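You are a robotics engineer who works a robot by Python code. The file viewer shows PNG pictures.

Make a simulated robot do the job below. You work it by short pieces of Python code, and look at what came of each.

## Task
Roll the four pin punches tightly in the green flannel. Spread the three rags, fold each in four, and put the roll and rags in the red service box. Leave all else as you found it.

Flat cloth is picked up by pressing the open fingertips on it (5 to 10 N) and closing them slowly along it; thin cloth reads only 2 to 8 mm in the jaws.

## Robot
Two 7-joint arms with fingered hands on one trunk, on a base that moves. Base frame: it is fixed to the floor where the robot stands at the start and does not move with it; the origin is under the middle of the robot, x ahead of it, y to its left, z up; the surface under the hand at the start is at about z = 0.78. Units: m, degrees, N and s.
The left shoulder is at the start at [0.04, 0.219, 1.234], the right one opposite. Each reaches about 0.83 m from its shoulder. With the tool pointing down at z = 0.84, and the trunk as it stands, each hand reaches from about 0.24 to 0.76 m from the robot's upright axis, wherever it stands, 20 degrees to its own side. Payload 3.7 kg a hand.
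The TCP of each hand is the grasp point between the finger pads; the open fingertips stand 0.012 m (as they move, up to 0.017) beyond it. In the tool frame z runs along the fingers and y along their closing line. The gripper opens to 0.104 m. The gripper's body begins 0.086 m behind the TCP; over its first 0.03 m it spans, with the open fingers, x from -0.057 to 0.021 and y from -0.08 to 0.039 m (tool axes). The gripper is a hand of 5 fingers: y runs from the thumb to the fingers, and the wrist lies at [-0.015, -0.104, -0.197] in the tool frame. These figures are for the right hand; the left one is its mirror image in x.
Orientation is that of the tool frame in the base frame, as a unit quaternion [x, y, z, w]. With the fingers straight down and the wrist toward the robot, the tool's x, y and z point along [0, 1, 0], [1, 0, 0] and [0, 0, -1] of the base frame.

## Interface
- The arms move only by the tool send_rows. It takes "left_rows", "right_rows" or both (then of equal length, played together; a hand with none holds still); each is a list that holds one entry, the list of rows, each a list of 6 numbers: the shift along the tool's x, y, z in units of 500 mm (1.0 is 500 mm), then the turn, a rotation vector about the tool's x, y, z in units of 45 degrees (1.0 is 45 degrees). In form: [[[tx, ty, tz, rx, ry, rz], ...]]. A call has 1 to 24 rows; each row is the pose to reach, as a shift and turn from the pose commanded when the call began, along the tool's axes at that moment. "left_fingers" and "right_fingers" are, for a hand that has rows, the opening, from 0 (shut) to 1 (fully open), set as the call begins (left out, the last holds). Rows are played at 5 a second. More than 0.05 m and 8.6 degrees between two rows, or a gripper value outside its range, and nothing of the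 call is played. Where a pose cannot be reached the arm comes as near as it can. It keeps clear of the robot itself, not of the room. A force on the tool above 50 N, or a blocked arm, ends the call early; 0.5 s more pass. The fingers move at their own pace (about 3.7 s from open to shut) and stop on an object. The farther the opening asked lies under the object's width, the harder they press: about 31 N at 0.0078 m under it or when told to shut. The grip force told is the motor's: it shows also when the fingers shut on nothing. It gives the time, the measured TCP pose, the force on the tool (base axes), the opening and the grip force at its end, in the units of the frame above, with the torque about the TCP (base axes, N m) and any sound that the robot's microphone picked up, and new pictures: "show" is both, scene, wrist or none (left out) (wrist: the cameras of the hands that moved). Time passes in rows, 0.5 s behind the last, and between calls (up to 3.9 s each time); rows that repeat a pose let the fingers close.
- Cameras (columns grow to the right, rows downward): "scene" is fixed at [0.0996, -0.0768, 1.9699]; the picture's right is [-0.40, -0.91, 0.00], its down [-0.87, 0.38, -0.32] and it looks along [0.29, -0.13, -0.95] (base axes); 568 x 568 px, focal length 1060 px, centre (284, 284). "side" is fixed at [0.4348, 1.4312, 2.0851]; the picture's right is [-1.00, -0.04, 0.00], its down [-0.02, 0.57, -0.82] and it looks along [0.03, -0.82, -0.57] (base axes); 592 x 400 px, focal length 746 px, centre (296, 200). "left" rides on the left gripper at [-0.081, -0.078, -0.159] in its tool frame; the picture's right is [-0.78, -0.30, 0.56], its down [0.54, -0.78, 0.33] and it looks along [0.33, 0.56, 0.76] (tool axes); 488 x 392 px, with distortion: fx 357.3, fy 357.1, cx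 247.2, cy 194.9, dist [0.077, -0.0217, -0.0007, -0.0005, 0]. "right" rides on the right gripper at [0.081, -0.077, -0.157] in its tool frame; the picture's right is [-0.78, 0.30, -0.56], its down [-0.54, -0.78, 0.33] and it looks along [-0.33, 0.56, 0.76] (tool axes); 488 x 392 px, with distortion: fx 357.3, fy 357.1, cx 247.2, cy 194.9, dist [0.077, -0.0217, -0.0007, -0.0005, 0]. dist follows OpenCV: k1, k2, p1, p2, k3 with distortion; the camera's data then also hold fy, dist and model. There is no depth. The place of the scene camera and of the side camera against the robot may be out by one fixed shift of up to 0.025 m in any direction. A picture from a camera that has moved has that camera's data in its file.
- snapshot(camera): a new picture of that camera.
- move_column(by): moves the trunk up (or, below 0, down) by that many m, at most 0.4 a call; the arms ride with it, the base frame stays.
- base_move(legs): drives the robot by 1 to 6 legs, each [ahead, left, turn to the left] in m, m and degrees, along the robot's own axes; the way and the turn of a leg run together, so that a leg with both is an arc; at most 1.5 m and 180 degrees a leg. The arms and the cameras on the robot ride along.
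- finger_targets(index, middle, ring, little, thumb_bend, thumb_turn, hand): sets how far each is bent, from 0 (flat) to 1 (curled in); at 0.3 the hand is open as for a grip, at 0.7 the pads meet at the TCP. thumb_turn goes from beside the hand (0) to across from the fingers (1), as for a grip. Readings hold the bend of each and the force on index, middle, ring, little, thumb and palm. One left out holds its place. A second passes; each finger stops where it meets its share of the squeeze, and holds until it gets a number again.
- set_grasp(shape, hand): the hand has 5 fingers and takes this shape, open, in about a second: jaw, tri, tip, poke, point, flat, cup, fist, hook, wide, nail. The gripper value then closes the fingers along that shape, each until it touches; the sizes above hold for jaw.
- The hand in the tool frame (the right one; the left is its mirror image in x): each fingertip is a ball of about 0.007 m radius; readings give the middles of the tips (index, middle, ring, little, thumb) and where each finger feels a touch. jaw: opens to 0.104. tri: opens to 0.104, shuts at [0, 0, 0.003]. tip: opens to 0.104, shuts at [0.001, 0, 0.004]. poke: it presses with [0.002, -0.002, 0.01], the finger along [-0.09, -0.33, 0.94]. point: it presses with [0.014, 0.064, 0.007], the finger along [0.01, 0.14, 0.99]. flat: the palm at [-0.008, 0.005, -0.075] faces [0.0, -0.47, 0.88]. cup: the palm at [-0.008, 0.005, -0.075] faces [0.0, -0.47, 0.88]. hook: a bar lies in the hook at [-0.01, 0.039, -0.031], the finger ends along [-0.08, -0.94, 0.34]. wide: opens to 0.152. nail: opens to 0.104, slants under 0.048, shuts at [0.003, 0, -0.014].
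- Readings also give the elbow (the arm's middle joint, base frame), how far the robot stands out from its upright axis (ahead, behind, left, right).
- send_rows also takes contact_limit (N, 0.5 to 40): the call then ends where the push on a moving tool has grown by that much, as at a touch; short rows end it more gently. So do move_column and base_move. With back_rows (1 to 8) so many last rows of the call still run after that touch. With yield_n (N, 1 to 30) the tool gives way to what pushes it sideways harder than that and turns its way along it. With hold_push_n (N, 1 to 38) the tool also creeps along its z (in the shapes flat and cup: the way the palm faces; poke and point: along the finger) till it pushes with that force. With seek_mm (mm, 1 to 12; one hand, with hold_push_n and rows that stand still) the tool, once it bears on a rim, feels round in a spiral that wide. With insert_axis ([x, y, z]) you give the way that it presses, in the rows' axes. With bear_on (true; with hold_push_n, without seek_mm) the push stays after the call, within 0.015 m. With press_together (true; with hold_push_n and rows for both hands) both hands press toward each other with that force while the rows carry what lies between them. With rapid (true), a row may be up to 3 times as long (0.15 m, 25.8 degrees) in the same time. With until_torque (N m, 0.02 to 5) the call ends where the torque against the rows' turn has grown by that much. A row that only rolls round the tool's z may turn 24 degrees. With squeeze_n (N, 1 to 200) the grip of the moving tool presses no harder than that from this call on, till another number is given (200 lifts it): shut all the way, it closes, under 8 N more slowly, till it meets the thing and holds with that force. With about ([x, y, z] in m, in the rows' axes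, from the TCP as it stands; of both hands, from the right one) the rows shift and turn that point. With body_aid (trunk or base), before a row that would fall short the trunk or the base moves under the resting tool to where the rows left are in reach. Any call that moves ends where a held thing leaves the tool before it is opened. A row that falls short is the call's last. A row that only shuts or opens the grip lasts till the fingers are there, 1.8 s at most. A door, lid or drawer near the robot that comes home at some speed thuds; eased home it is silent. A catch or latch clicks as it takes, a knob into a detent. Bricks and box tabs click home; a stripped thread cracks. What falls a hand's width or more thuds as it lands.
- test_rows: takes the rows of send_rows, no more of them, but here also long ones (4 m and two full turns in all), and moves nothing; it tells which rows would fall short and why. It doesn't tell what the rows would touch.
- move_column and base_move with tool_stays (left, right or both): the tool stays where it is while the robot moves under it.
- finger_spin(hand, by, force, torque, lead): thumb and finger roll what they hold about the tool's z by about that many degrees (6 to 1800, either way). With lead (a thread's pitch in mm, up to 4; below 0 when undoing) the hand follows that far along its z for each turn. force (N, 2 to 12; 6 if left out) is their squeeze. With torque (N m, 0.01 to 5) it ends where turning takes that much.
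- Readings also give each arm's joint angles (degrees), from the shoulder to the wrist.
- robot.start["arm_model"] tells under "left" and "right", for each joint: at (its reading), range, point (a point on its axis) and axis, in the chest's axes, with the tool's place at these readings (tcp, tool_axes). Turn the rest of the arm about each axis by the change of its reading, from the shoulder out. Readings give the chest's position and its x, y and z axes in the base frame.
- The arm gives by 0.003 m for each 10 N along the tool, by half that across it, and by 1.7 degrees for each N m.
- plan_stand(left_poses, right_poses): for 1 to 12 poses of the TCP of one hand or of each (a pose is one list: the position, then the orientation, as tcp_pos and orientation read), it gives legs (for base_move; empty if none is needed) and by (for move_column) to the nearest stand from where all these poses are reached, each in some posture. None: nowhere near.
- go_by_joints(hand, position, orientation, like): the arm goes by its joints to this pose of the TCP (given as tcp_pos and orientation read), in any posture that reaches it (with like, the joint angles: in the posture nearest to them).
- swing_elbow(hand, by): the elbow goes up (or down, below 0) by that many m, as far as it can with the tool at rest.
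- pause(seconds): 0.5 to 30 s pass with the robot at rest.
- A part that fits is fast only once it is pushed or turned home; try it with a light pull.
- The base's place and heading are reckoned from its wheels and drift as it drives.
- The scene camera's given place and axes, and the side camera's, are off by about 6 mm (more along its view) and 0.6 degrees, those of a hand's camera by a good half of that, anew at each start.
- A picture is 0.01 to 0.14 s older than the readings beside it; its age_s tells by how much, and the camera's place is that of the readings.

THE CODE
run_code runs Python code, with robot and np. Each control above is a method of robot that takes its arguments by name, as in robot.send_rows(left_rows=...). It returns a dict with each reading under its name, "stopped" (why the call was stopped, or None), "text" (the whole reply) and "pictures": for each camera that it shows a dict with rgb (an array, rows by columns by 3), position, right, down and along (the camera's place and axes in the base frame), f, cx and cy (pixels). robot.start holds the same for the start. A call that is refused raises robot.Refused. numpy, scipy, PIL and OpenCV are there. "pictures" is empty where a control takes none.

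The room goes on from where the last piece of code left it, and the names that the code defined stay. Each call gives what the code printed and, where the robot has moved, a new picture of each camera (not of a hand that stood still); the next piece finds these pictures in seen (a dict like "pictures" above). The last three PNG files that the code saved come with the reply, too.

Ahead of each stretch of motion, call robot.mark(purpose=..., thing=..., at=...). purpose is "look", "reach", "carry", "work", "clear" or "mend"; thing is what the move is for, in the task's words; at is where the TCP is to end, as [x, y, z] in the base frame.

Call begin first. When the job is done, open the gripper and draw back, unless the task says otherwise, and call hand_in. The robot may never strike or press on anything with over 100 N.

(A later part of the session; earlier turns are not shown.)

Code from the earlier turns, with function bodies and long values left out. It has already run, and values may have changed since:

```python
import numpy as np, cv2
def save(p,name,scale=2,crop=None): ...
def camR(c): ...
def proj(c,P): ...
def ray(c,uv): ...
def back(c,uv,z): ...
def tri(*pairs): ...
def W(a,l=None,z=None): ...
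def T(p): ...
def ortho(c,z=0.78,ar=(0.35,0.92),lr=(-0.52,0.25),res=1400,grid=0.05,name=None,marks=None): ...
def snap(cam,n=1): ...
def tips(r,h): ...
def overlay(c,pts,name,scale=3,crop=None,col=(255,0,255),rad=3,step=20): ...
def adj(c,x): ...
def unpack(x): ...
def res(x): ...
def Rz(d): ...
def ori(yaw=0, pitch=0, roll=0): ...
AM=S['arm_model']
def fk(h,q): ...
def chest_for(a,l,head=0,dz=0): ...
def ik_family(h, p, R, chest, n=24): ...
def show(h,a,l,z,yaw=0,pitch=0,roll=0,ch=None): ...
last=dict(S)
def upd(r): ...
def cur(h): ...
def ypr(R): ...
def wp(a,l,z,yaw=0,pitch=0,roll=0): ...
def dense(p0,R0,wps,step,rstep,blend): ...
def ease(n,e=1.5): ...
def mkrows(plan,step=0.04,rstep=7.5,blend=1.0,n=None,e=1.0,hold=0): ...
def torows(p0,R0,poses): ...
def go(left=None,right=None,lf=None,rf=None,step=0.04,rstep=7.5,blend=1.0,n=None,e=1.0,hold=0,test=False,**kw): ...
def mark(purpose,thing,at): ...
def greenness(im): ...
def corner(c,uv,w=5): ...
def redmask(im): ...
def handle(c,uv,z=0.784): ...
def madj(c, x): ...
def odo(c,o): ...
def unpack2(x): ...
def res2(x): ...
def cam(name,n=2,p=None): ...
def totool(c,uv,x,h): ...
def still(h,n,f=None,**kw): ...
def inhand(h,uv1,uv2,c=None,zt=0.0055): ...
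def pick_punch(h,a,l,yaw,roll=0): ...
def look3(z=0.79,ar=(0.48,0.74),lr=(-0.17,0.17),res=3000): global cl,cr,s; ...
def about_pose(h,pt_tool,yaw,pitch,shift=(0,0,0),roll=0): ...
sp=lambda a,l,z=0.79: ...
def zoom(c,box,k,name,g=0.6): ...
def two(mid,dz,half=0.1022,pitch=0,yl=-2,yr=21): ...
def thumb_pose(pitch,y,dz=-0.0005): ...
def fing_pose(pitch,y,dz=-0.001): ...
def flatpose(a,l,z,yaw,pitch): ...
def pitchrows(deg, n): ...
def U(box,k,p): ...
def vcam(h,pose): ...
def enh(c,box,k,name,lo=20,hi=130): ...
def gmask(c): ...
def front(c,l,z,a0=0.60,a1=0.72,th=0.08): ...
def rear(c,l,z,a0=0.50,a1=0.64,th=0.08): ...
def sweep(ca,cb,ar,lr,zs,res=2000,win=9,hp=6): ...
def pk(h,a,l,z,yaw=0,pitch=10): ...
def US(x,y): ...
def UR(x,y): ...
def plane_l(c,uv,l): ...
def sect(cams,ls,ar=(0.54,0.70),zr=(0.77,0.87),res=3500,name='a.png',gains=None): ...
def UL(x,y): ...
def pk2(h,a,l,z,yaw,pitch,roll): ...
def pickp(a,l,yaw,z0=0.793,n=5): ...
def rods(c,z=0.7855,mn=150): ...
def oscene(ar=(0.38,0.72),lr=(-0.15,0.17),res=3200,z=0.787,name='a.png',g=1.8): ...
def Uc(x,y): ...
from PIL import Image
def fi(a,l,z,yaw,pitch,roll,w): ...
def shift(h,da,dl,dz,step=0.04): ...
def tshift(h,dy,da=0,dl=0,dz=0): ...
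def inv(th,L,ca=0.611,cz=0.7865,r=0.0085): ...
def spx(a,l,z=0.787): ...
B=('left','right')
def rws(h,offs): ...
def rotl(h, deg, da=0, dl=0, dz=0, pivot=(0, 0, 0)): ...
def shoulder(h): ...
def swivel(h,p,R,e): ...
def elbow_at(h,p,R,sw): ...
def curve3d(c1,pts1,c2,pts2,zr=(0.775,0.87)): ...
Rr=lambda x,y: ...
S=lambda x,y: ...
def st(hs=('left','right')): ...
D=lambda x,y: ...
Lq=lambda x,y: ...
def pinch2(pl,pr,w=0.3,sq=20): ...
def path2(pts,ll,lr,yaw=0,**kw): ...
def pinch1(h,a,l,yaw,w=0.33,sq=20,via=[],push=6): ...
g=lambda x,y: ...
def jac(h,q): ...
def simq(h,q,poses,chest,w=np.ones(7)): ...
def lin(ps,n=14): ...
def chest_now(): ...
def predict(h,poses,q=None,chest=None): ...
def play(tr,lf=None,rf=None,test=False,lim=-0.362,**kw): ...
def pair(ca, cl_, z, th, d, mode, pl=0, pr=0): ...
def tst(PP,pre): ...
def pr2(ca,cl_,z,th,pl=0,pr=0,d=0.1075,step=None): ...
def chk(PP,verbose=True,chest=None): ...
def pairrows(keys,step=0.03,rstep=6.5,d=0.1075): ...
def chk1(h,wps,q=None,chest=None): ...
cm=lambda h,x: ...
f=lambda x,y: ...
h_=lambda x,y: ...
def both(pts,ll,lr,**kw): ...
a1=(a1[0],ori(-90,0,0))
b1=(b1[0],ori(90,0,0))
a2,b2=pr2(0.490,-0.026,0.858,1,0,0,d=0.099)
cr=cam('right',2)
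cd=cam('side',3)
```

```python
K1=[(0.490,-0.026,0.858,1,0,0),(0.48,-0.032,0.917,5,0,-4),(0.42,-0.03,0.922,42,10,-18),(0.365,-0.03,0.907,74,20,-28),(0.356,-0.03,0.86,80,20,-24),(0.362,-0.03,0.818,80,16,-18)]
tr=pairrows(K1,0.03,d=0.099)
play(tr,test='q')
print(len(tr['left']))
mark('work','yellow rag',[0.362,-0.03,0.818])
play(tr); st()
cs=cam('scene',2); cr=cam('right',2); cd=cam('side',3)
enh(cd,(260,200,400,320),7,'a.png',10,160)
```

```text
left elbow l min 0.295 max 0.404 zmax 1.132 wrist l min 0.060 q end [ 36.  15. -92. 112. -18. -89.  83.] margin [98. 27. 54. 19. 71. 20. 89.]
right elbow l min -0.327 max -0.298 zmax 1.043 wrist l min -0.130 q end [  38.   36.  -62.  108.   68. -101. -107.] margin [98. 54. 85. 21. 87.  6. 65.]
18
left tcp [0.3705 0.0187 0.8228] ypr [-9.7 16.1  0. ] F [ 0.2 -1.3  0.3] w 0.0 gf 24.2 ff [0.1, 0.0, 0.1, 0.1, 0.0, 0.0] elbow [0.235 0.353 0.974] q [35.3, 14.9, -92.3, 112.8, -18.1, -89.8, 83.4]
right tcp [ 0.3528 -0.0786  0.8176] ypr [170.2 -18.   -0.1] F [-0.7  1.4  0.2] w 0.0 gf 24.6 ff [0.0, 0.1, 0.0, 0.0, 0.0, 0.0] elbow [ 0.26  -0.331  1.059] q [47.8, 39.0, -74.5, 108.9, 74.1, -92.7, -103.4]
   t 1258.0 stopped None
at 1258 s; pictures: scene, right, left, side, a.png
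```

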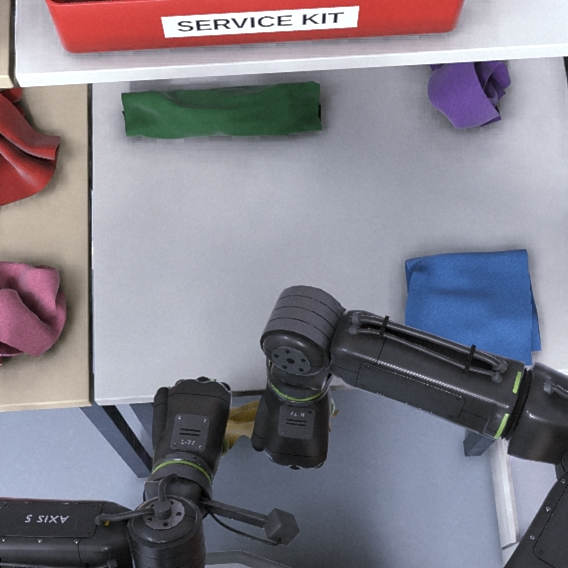

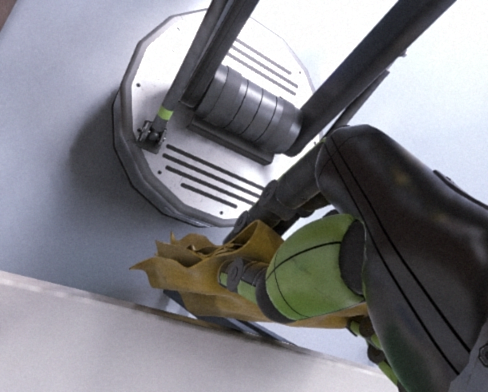

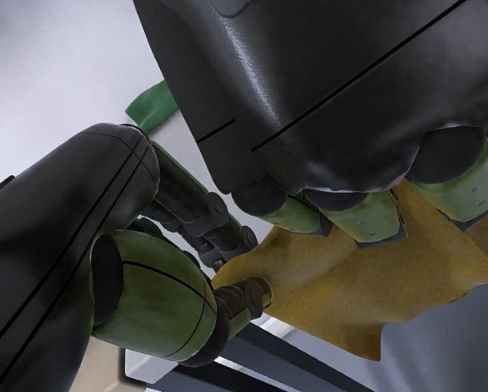

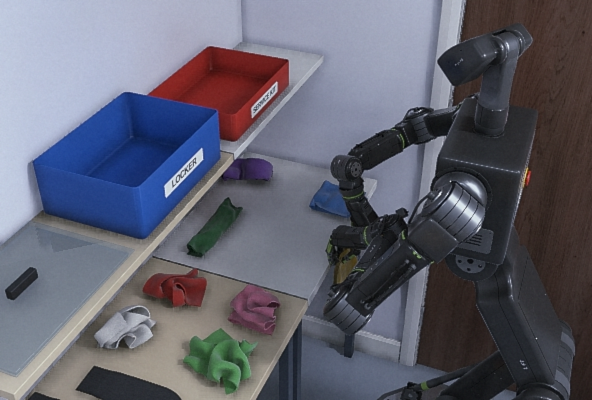

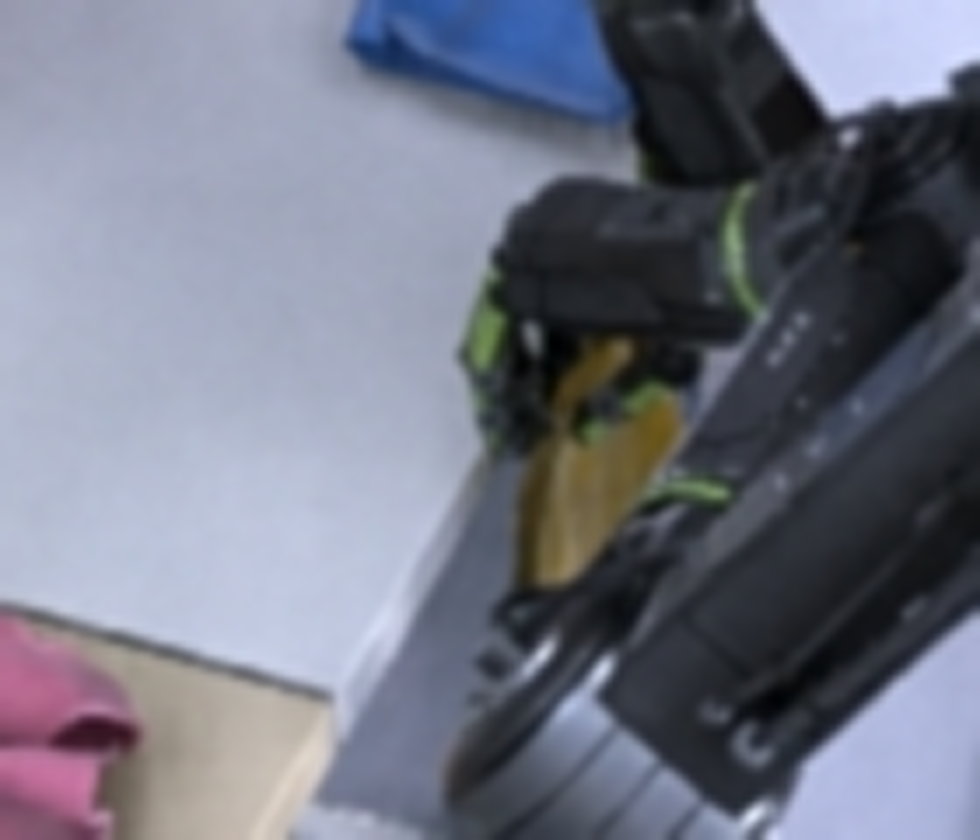

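```python
K2=[(0.362,-0.03,0.818,80,16,-18),(0.415,-0.038,0.803,80,8,-12),(0.48,-0.048,0.80,80,0,-7),(0.54,-0.057,0.80,80,-8,-4)]
tr=pairrows(K2,0.022,d=0.099)
play(tr,test='q')
mark('work','yellow rag',[0.54,-0.057,0.80])
play(tr); st()
cs=cam('scene',3); cr=cam('right',2); cl=cam('left',2)
oscene((0.38,0.62),(-0.20,0.12),3000,name='a.png')
```

```text
left elbow l min 0.263 max 0.352 zmax 1.047 wrist l min 0.020 q end [ 54.  -2. -75.  62.  28. -68.  55.] margin [102.  21.  56.  33. 136.  27.  90.]
right elbow l min -0.327 max -0.165 zmax 1.101 wrist l min -0.107 q end [  65.    7.  -74.   23.   83. -102. -155.] margin [105.  30.  73.  21.  80.  13.  17.]
left tcp [ 0.5489 -0.0093  0.8049] ypr [-10.5  -7.6  -0. ] F [ 0.3 -2.   0.9] w 0.0 gf 24.1 ff [0.0, 0.0, 0.1, 0.0, 0.0, 0.1] elbow [0.316 0.266 1.046] q [53.8, -1.1, -74.8, 64.1, 27.1, -68.6, 55.4]
right tcp [ 0.533  -0.1063  0.8008] ypr [170.3  -4.2   0. ] F [-0.8  1.7  0.5] w 0.0 gf 24.3 ff [0.0, 0.0, 0.0, 0.1, 0.0, 0.0] elbow [ 0.351 -0.177  1.099] q [64.7, 9.0, -73.4, 27.3, 82.6, -102.4, -152.2]
   t 1260.9 stopped None
at 1261 s; pictures: scene, right, left, side, a.png
```

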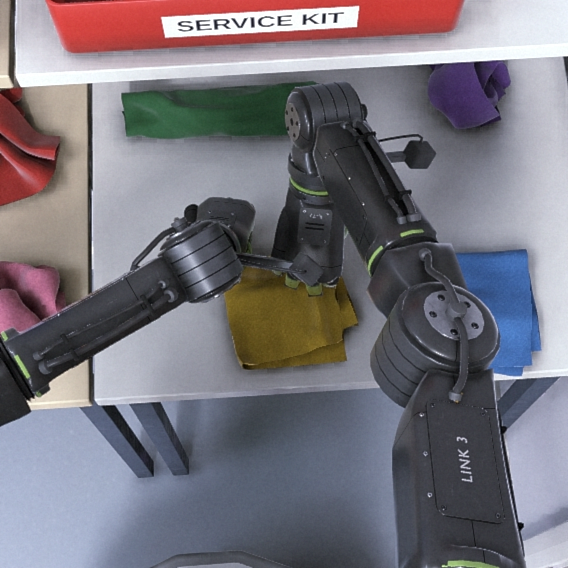

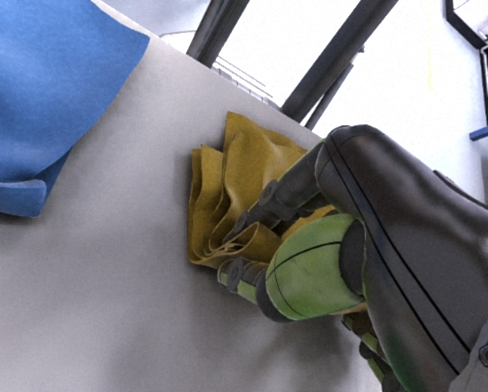

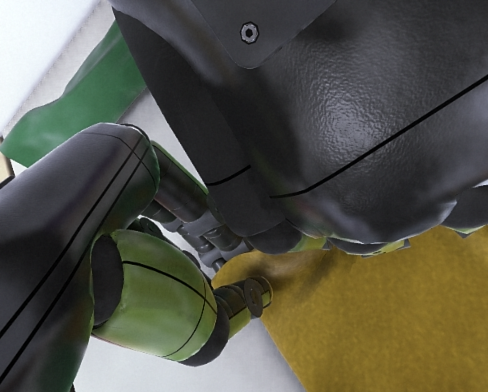

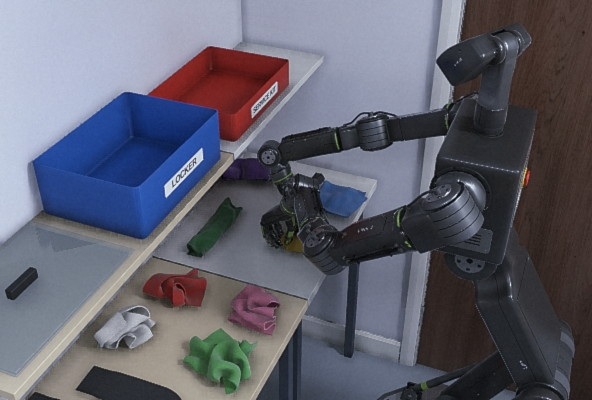

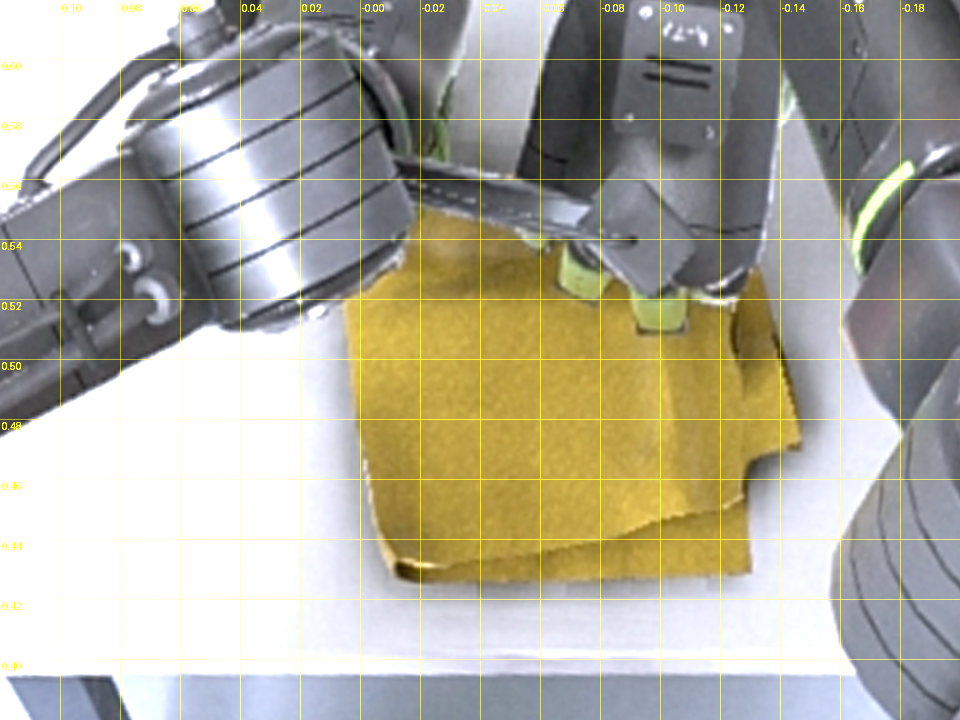

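```python
cr=cam('right',4)
enh(cr,(170,95,330,305),5,'a.png',10,150)
for uv in [(229,112),(194,150),(203,147),(190,262),(225,150)]:
    print(uv,T(back(cr,uv,0.782)).round(3),T(back(cr,uv,0.788)).round(3))
print(T(tips(last,'right').T).T.round(3) if np.array(tips(last,'right')).shape[0]==5 else tips(last,'right'))
```

```text
(229, 112) [ 0.434 -0.126  0.782] [ 0.439 -0.128  0.788]
(194, 150) [ 0.474 -0.141  0.782] [ 0.478 -0.143  0.788]
(203, 147) [ 0.469 -0.137  0.782] [ 0.473 -0.138  0.788]
(190, 262) [ 0.54  -0.125  0.782] [ 0.542 -0.127  0.788]
(225, 150) [ 0.463 -0.122  0.782] [ 0.467 -0.124  0.788]
[[ 0.528 -0.111  0.797]
 [ 0.533 -0.098  0.796]
 [ 0.538 -0.078  0.8  ]
 [ 0.538 -0.065  0.812]
 [ 0.544 -0.108  0.799]]
at 1261 s; pictures: a.png
```

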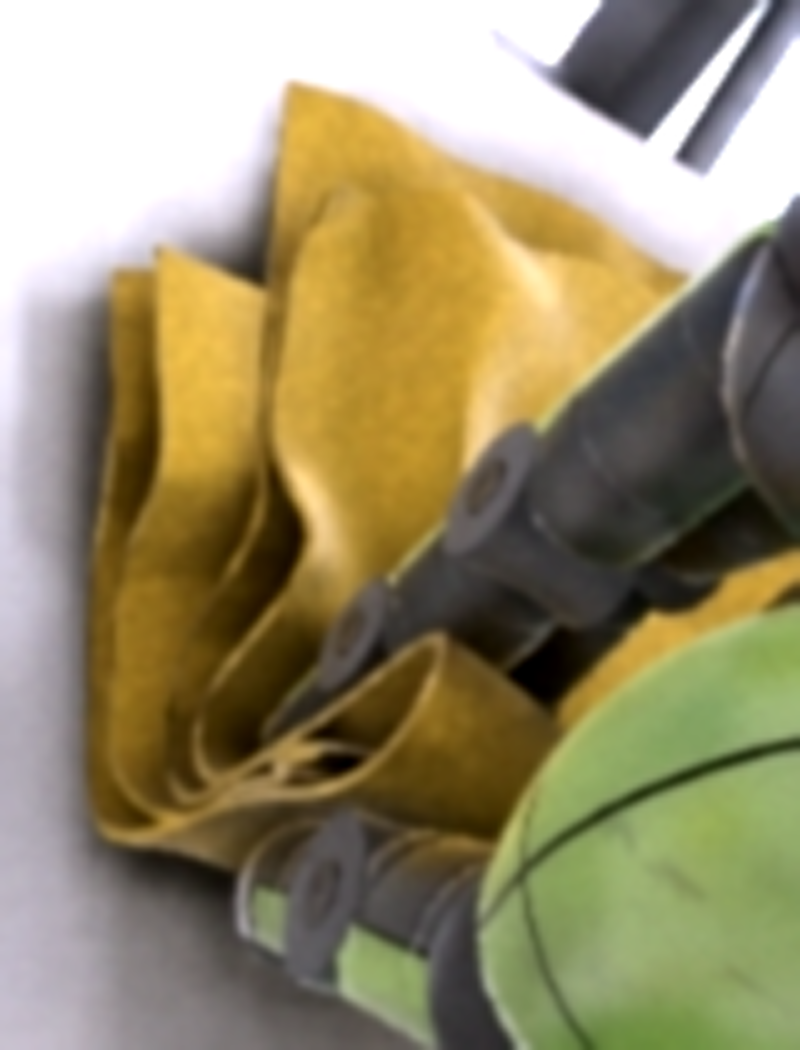

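```python
def pr3(ca,cl_,z,th,pl,pr,e,d=0.099):
    u=np.array([np.cos(np.radians(th)),np.sin(np.radians(th))])*d/2
    yl,yr=th-90,th+90
    vl=np.array([np.cos(np.radians(yl)),np.sin(np.radians(yl))])*e
    return wp(ca+u[0]+vl[0],cl_+u[1]+vl[1],z+0.005,yl,pl,0),wp(ca-u[0]-vl[0],cl_-u[1]-vl[1],z,yr,pr,0)
def pairrows3(keys,step=0.03,rstep=6.5,d=0.099):
    K=np.array(keys,float);s=[0]
    for a,b in zip(K[:-1],K[1:]):
        s.append(s[-1]+max(np.linalg.norm(b[:3]-a[:3])/step,np.hypot(b[3]-a[3],np.abs(b[4:6]-a[4:6]).max())/rstep,1e-3))
    s=np.array(s);n=1
    while ease(n,1.0)[1]<s[-1]: n+=1
    out={'left':[],'right':[]}
    for x in ease(n,1.0)[0]:
        t=min(x,1)*s[-1];b=min(0.8,t,s[-1]-t);ts=t+np.linspace(-b,b,7)
        k=[np.interp(ts,s,K[:,j]).mean() for j in range(7)]
        a_,b_=pr3(*k,d=d);out['left'].append(a_);out['right'].append(b_)
    return out
KR=[(0.54,-0.057,0.80,80,-8,-4,0),(0.50,-0.045,0.86,72,0,-10,0),(0.44,-0.02,0.915,50,6,-16,0),(0.43,0.0,0.922,0,0,0,0.003),(0.42,0.02,0.922,-42,-16,10,0.006),(0.365,0.03,0.907,-76,-26,20,0.006),(0.356,0.03,0.86,-84,-24,20,0.006),(0.362,0.03,0.818,-84,-18,16,0.006),(0.415,0.035,0.803,-84,-12,8,0.006),(0.48,0.04,0.80,-84,-7,0,0.006),(0.54,0.045,0.80,-84,-4,-8,0.006)]
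chk([pr3(*k) for k in KR[1:]])
for h in B: print(h,np.array(AM[h]['range']).round(0).tolist())
```

```text
left [0.515 0.002 0.865] [ 54.   9. -76.  88.  24. -74.  57.] elbow [0.317 0.323 1.046] wrist [0.421 0.049 1.062] mg 21.0
left [0.472 0.018 0.92 ] [ 57.  22. -76. 107.  33. -66.  43.] elbow [0.313 0.391 1.067] wrist [0.386 0.109 1.105] mg 32.0
left [ 0.479 -0.003  0.927] [ 69.  15. -79.  82.  87. -60. -31.] elbow [0.349 0.356 1.119] wrist [0.495 0.101 1.124] mg 37.0
left [ 0.453 -0.018  0.927] [ 76.  -1. -85.  69.  94. -81. -66.] elbow [0.366 0.27  1.152] wrist [0.495 0.007 1.145] mg 22.0
left [ 0.371 -0.019  0.912] [ 77.  -2. -93.  88.  87. -84. -76.] elbow [0.366 0.26  1.154] wrist [ 0.382 -0.032  1.135] mg 21.0
left [ 0.355 -0.02   0.865] [ 72.  -3. -97.  87.  85. -82. -85.] elbow [0.358 0.257 1.128] wrist [ 0.372 -0.033  1.088] mg 20.0
left [ 0.361 -0.02   0.823] [ 67.  -4. -98.  76.  88. -80. -94.] elbow [0.348 0.252 1.104] wrist [ 0.401 -0.031  1.043] mg 19.0
left [ 0.414 -0.015  0.808] [  66.   -9.  -95.   54.   95.  -85. -113.] elbow [0.342 0.226 1.101] wrist [ 0.477 -0.023  1.023] mg 14.0
left [ 0.479 -0.01   0.805] [  67.  -30.  -93.   -0.   98.  -94. -145.] elbow [0.301 0.115 1.122] wrist [ 0.545 -0.012  1.018] mg -7.0
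left [ 0.539 -0.005  0.805] [  68.  -29.  -92.   -0.   99.  -96. -147.] elbow [0.31  0.124 1.127] wrist [0.559 0.005 1.028] mg -7.0
right [ 0.485 -0.092  0.86 ] [  60.   27.  -68.   72.   86. -102. -119.] elbow [ 0.321 -0.275  1.091] wrist [ 0.554 -0.099  1.072] mg 12.0
right [ 0.408 -0.058  0.915] [ 56.  36. -64. 104.  86. -96. -77.] elbow [ 0.293 -0.318  1.088] wrist [ 0.453 -0.076  1.133] mg 13.0
right [0.38  0.003 0.922] [ 43.  41. -54. 117.  77. -72. -29.] elbow [ 0.244 -0.344  1.054] wrist [ 0.395 -0.101  1.119] mg 19.0
right [0.387 0.058 0.922] [ 28.  33. -52. 131.  29. -70.  22.] elbow [ 0.203 -0.307  0.991] wrist [ 0.307 -0.054  1.098] mg 13.0
right [0.359 0.079 0.907] [  8.  17. -62. 133. -29. -84.  47.] elbow [ 0.115 -0.222  0.924] wrist [0.202 0.025 1.057] mg 9.0
right [0.357 0.08  0.86 ] [  3.  15. -64. 124. -39. -81.  57.] elbow [ 0.09  -0.211  0.918] wrist [0.194 0.048 1.01 ] mg 11.0
right [0.363 0.08  0.818] [  3.  15. -62. 118. -35. -77.  59.] elbow [ 0.092 -0.213  0.919] wrist [0.21  0.049 0.979] mg 20.0
right [0.416 0.085 0.803] [ 12.  11. -56. 108. -20. -78.  53.] elbow [ 0.139 -0.19   0.923] wrist [0.287 0.056 0.984] mg 26.0
right [0.481 0.09  0.8  ] [ 23.   5. -49.  94.  -5. -79.  46.] elbow [ 0.198 -0.161  0.941] wrist [0.378 0.064 0.997] mg 28.0
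right [0.541 0.095 0.8  ] [ 34.  -1. -45.  75.   5. -78.  39.] elbow [ 0.254 -0.127  0.975] wrist [0.467 0.072 1.01 ] mg 22.0
left [[-66.0, 170.0], [-23.0, 147.0], [-147.0, 147.0], [2.0, 144.0], [-164.0, 164.0], [-115.0, 115.0], [-172.0, 172.0]]
right [[-66.0, 170.0], [-23.0, 147.0], [-147.0, 147.0], [2.0, 144.0], [-164.0, 164.0], [-115.0, 115.0], [-172.0, 172.0]]
at 1261 s; pictures: none, as the robot has not moved
```

```python
print({k:v for k,v in last.items() if 'stand' in k or 'base' in k or 'chest' in k})
KR1=[(0.54,-0.057,0.80,80,-8,-4,0),(0.50,-0.045,0.86,72,0,-10,0),(0.44,-0.02,0.915,50,6,-16,0),(0.43,0.005,0.922,0,0,0,0.003),(0.42,0.03,0.922,-42,-14,8,0.006),(0.372,0.045,0.912,-76,-22,16,0.006),(0.358,0.05,0.895,-84,-20,16,0.006)]
tr=pairrows3(KR1,0.03)
print(len(tr['left']))
play(tr,test='q')
k=len(tr['left'])
idx=np.linspace(0,k-1,20).round().astype(int)
r=robot.test_rows(**{h+'_rows':[torows(*cur(h),[tr[h][i] for i in idx])] for h in B}); print(r['text'][:1200])
```

```text
{'stands out': [0.66, 0.29, 0.28, 0.32], 'chest position': [0.0455, 0.0556, 1.2279], 'chest axes': [[0.9422, -0.3349, -0.0033], [0.3349, 0.9423, 0.0008], [0.0028, -0.0019, 1.0]]}
29
left elbow l min 0.277 max 0.397 zmax 1.150 wrist l min -0.012 q end [ 74.   1. -92.  90.  91. -86. -86.] margin [94. 24. 55. 38. 69. 29. 86.]
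right elbow l min -0.340 max -0.185 zmax 1.093 wrist l min -0.106 q end [ 13.  10. -67. 126. -31. -95.  55.] margin [79. 33. 75. 11. 77. 12. 28.]
every row is in reach
left fingertips at the last pose, as now bent (base frame): [[0.337, -0.119, 0.897], [0.335, -0.135, 0.897], [0.328, -0.152, 0.899], [0.319, -0.165, 0.911], [0.348, -0.127, 0.903]]
right fingertips at the last pose, as now bent (base frame): [[0.378, -0.026, 0.892], [0.373, -0.038, 0.89], [0.365, -0.057, 0.894], [0.36, -0.07, 0.907], [0.362, -0.027, 0.889]]
at 1261 s; pictures: scene, side
```

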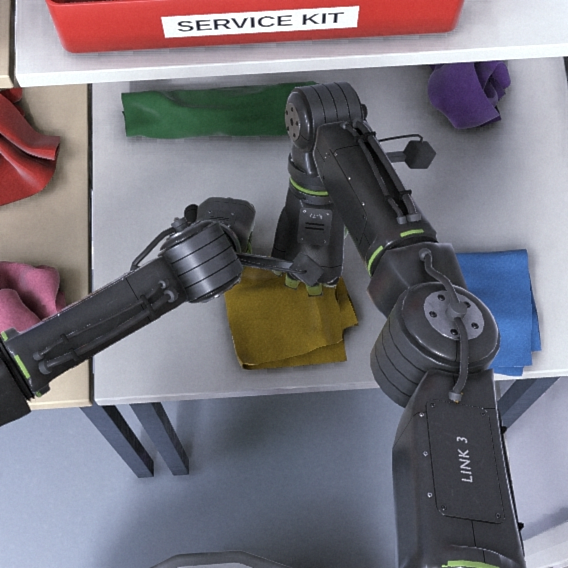

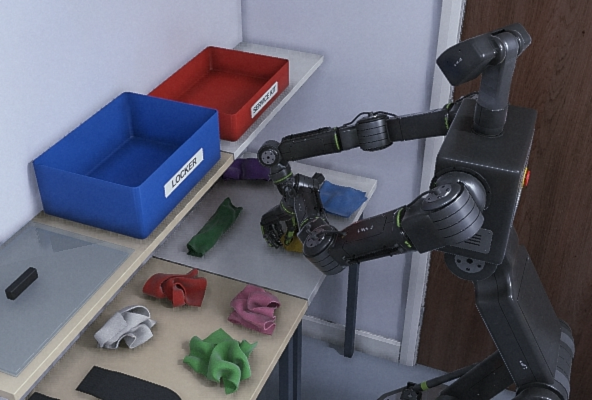

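```python
ch=chest_now(); ch2=(ch[0]-np.array([0,0,0.078]),ch[1])
KR2=[(0.358,0.05,0.817,-84,-20,16,0.006),(0.41,0.054,0.803,-84,-13,8,0.006),(0.455,0.058,0.80,-84,-7,0,0.006)]
t2=pairrows3(KR2,0.022)
for h in B:
    Q,P=predict(h,tr[h]); Q2,P2=predict(h,t2[h],Q[-1],ch2); print(h,Q2[-1].round(0),P2[-1,3].round(3),P2[-1,5].round(3))
```

```text
left [  73.   -8.  -88.   48.  101.  -96. -118.] [0.357 0.23  1.06 ] [0.535 0.002 1.013]
right [ 26.   2. -51. 106.  -5. -95.  45.] [ 0.215 -0.144  0.871] [0.353 0.082 0.997]
at 1261 s; pictures: none, as the robot has not moved
```

```python
mark('mend','yellow rag',[0.358,0.05,0.895])
play(tr); st()
cs=cam('scene',2); cr=cam('right',2); cl=cam('left',2); cd=cam('side',3)
enh(cd,(260,170,400,300),7,'a.png',10,160)
print(T(cur('left')[0]),T(cur('right')[0]),np.linalg.norm(cur('left')[0]-cur('right')[0]))
```

```text
left tcp [0.3573 0.0006 0.8985] ypr [-174.3  -19.9   -0.3] F [ 0.3 -0.1  0.1] w 0.0 gf 24.0 ff [0.1, 0.0, 0.1, 0.0, 0.0, 0.0] elbow [0.36  0.279 1.136] q [73.0, 1.3, -91.4, 89.9, 90.0, -87.3, -86.5]
right tcp [0.3585 0.1001 0.894 ] ypr [ 6.2 16.1 -0.3] F [-0.   0.1  0.5] w 0.0 gf 24.5 ff [0.0, 0.0, 0.1, 0.0, 0.0, 0.0] elbow [ 0.142 -0.185  0.924] q [13.3, 9.9, -67.9, 125.9, -31.2, -95.0, 55.0]
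   t 1268.4 stopped None
[0.3573 0.0006 0.8985] [0.3585 0.1001 0.894 ] 0.0996250470514318
at 1269 s; pictures: scene, right, left, side, a.png
```

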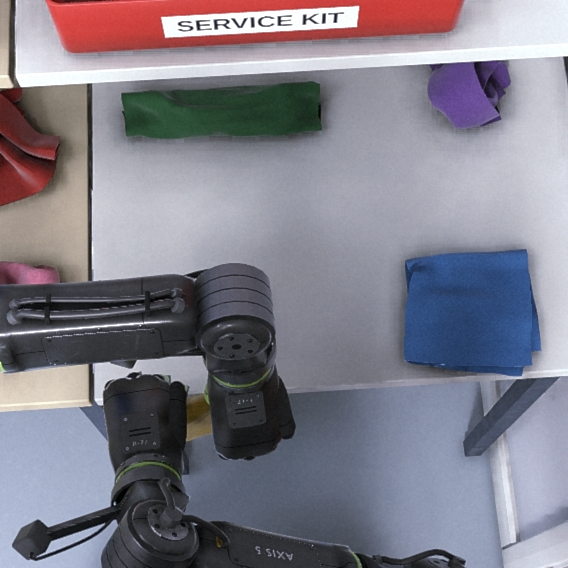

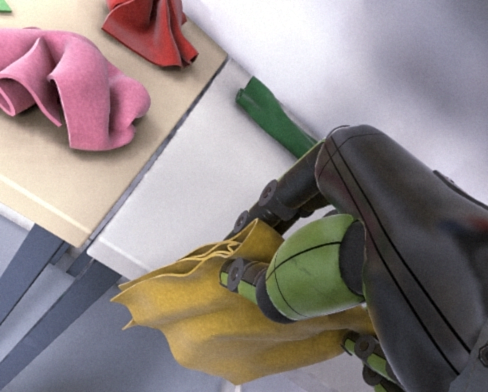

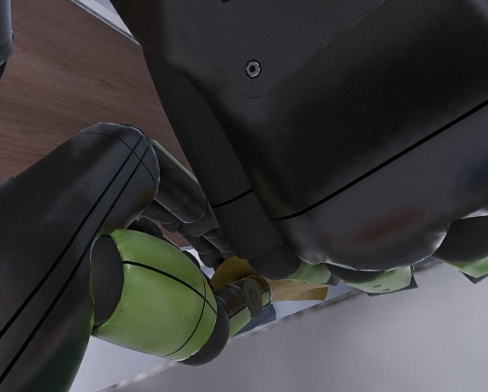

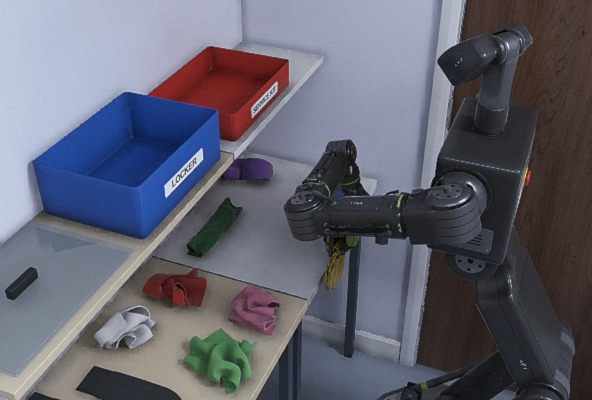

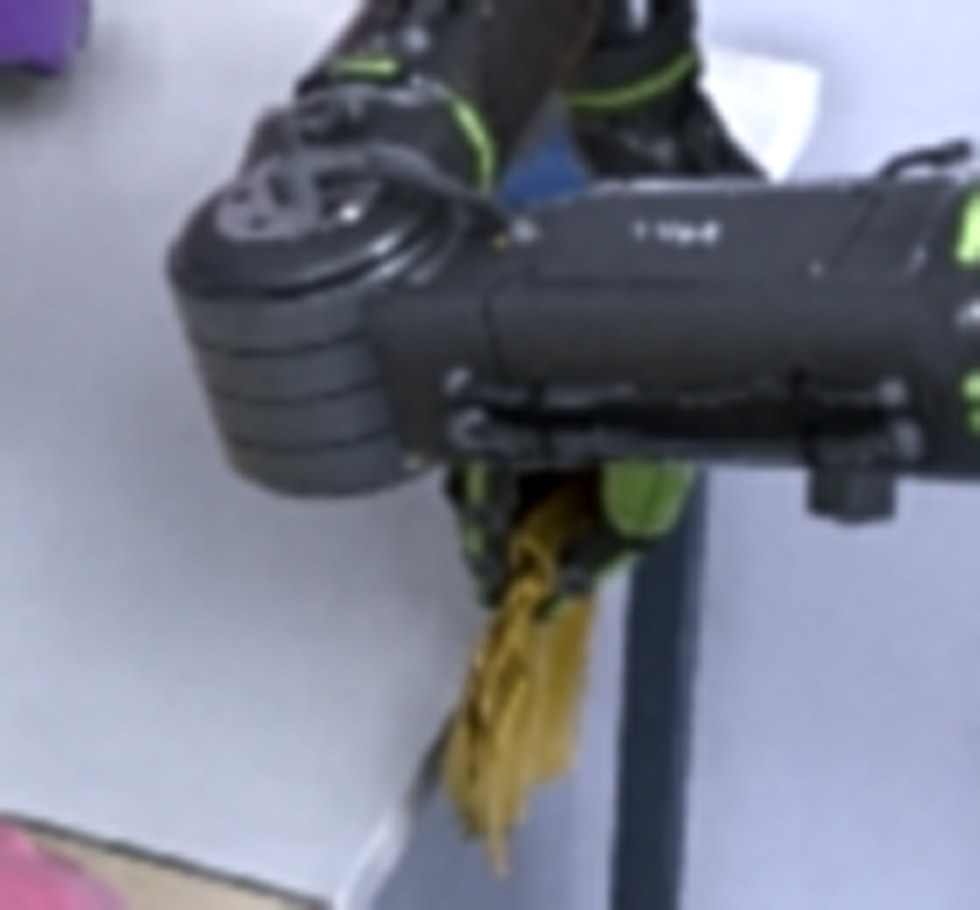

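```python
enh(cr,(95,220,255,380),6,'a.png',10,220)
for u in [(111,298),(123,328),(119,287)]:
    for v in [(323.6,278.6),(331.9,294.3),(327,288.6)]:
        r=tri((cr,u),(cd,v)); print(u,v,T(r[0]).round(3),np.round(r[1],4))
```

```text
(111, 298) (323.6, 278.6) [0.359 0.131 0.823] [0.0182 0.0182]
(111, 298) (331.9, 294.3) [0.352 0.132 0.792] [0.0031 0.0031]
(111, 298) (327, 288.6) [0.359 0.131 0.799] [0.0064 0.0064]
(123, 328) (323.6, 278.6) [0.362 0.111 0.803] [0.0224 0.0224]
(123, 328) (331.9, 294.3) [0.356 0.108 0.767] [0.0012 0.0012]
(123, 328) (327, 288.6) [0.363 0.108 0.775] [0.0107 0.0107]
(119, 287) (323.6, 278.6) [0.363 0.131 0.824] [0.0145 0.0145]
(119, 287) (331.9, 294.3) [0.354 0.133 0.797] [0.0071 0.0071]
(119, 287) (327, 288.6) [0.362 0.131 0.802] [0.0024 0.0024]
at 1269 s; pictures: a.png
```

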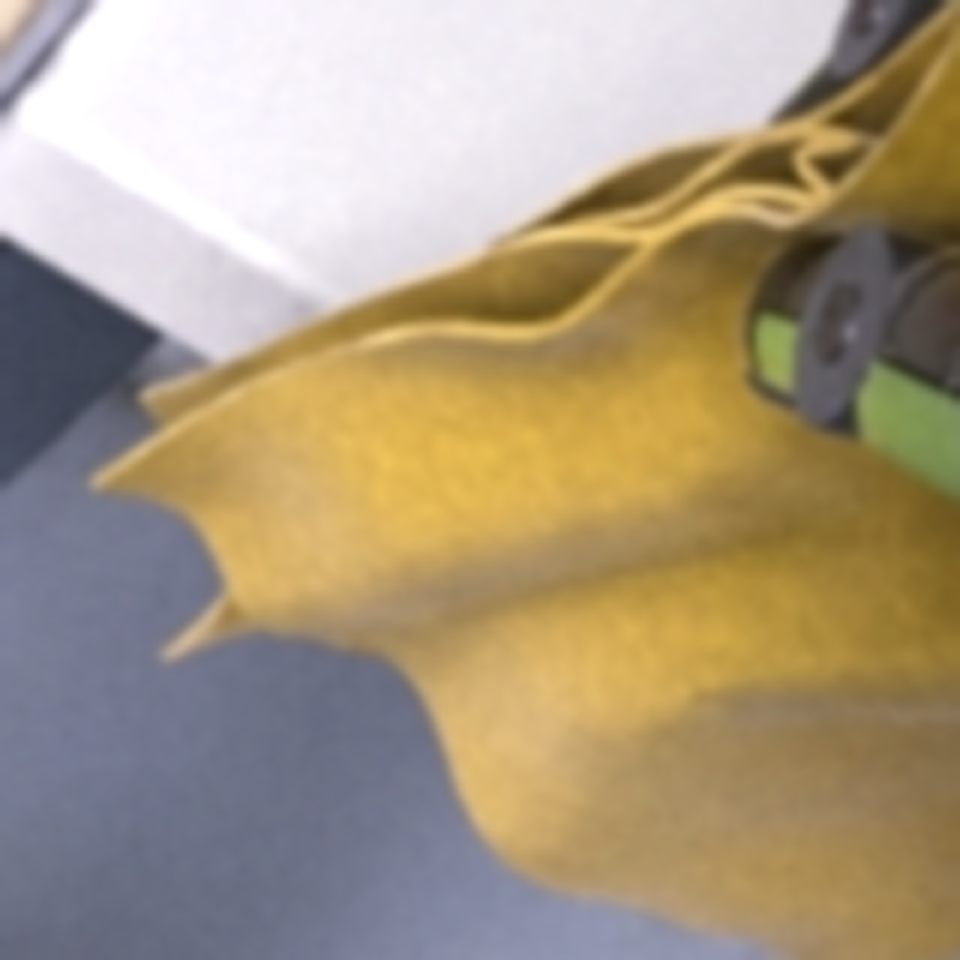

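```python
mark('work','yellow rag',[0.54,0.058,0.80])
upd(robot.move_column(by=-0.078)); st()
pl,pr_=T(cur('left')[0]),T(cur('right')[0]); c0=(pl+pr_)/2; print(c0)
KR2=[(c0[0],c0[1],pr_[2],-84,-20,16,0.006),(0.41,0.054,0.803,-84,-13,8,0.006),(0.457,0.058,0.801,-84,-7,0,0.006)]
t2=pairrows3(KR2,0.022)
play(t2,test='q')
play(t2); st()
print(last['stands out'],T(np.array(last['chest position'])))
```

```text
left tcp [0.3577 0.0015 0.8216] ypr [-174.3  -19.9   -0.3] F [ 0.5 -0.1  0.2] w 0.0 gf 23.9 ff [0.1, 0.0, 0.0, 0.1, 0.0, 0.0] elbow [0.361 0.281 1.061] q [73.6, 1.5, -91.9, 89.9, 90.6, -86.9, -86.6]
right tcp [0.3583 0.1    0.8168] ypr [ 6.2 16.1 -0.3] F [0.2 0.1 0.2] w 0.0 gf 23.8 ff [0.0, 0.0, 0.1, 0.1, 0.1, 0.0] elbow [ 0.147 -0.186  0.847] q [14.0, 10.1, -68.4, 126.0, -30.7, -95.6, 55.5]
   t 1270.2 stopped None
[0.358  0.0507 0.8192]
left elbow l min 0.226 max 0.280 zmax 1.061 wrist l min -0.010 q end [  73.   -9.  -88.   46.  101.  -97. -120.] margin [97. 14. 56. 44. 63. 18. 52.]
right elbow l min -0.183 max -0.146 zmax 0.875 wrist l min 0.070 q end [ 27.   3. -51. 105.  -4. -94.  46.] margin [ 81.  26.  81.  20. 137.  20. 117.]
left tcp [0.4563 0.0075 0.8055] ypr [-174.    -7.6   -0.2] F [-0.2 -0.1  0.3] w 0.0 gf 23.8 ff [0.0, 0.0, 0.0, 0.0, 0.0, 0.0] elbow [0.356 0.23  1.059] q [72.6, -7.8, -86.8, 48.3, 99.3, -96.9, -118.1]
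right tcp [0.4586 0.1072 0.7996] ypr [ 6.  -0.   0.3] F [-0.3  0.3  2.1] w 0.0 gf 23.9 ff [0.1, 0.0, 0.0, 0.1, 0.1, 0.0] elbow [ 0.216 -0.146  0.873] q [26.6, 2.5, -50.7, 105.3, -4.3, -94.2, 45.8]
   t 1272.8 stopped None
[0.58, 0.35, 0.28, 0.29] [0.0218 0.0684 1.1508]
at 1273 s; pictures: scene, right, left, side
```

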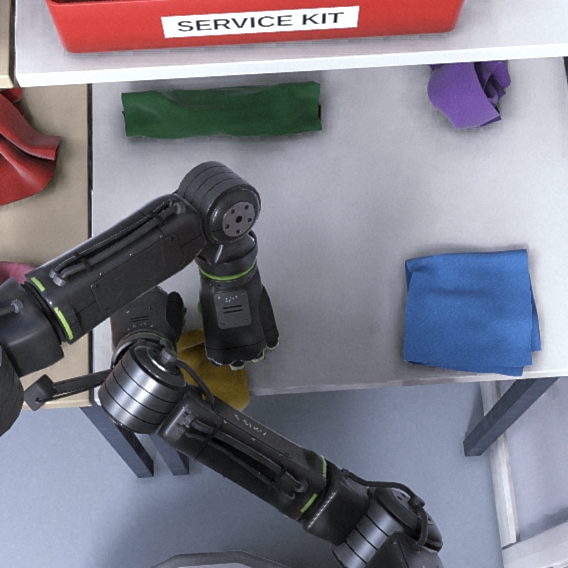

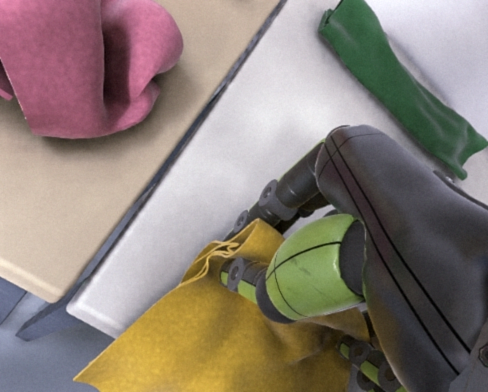

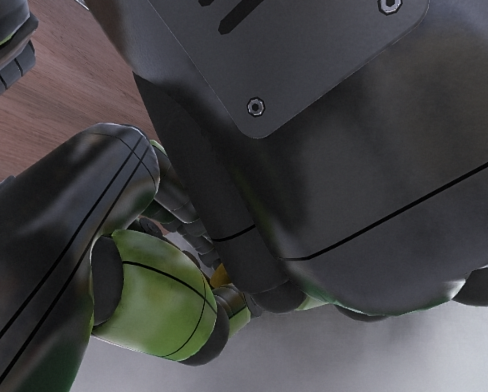

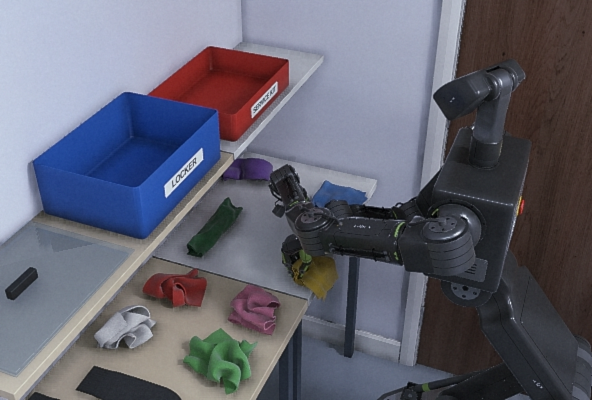

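```python
upd(robot.base_move(legs=[[0.078,0,0]])); st()
print(T(np.array(last['chest position'])))
cs=cam('scene',3); cr=cam('right',3); cl=cam('left',2); cd=cam('side',3)
oscene((0.38,0.62),(-0.10,0.20),3000,name='a.png')
Image.fromarray(cv2.resize(cr['rgb'],None,fx=2,fy=2,interpolation=cv2.INTER_CUBIC)).save('b.png')
enh(cd,(240,210,360,310),8,'c.png',10,160)
```

```text
left tcp [0.5346 0.0084 0.8058] ypr [-174.    -7.4   -0.2] F [-0.1 -0.4  0.2] w 0.0 gf 24.4 ff [0.0, 0.1, 0.0, 0.0, 0.0, 0.0] elbow [0.434 0.231 1.059] q [72.6, -7.8, -86.8, 48.4, 99.3, -96.9, -118.0]
right tcp [0.5368 0.1089 0.7996] ypr [6.  0.1 0.3] F [-0.1  0.3  1.9] w 0.0 gf 24.5 ff [0.0, 0.0, 0.0, 0.0, 0.0, 0.0] elbow [ 0.294 -0.145  0.873] q [26.6, 2.4, -50.7, 105.4, -4.4, -94.2, 45.9]
   t 1275.6 stopped None
[0.1002 0.0695 1.1507]
at 1276 s; pictures: scene, right, left, side, a.png, b.png, c.png
```

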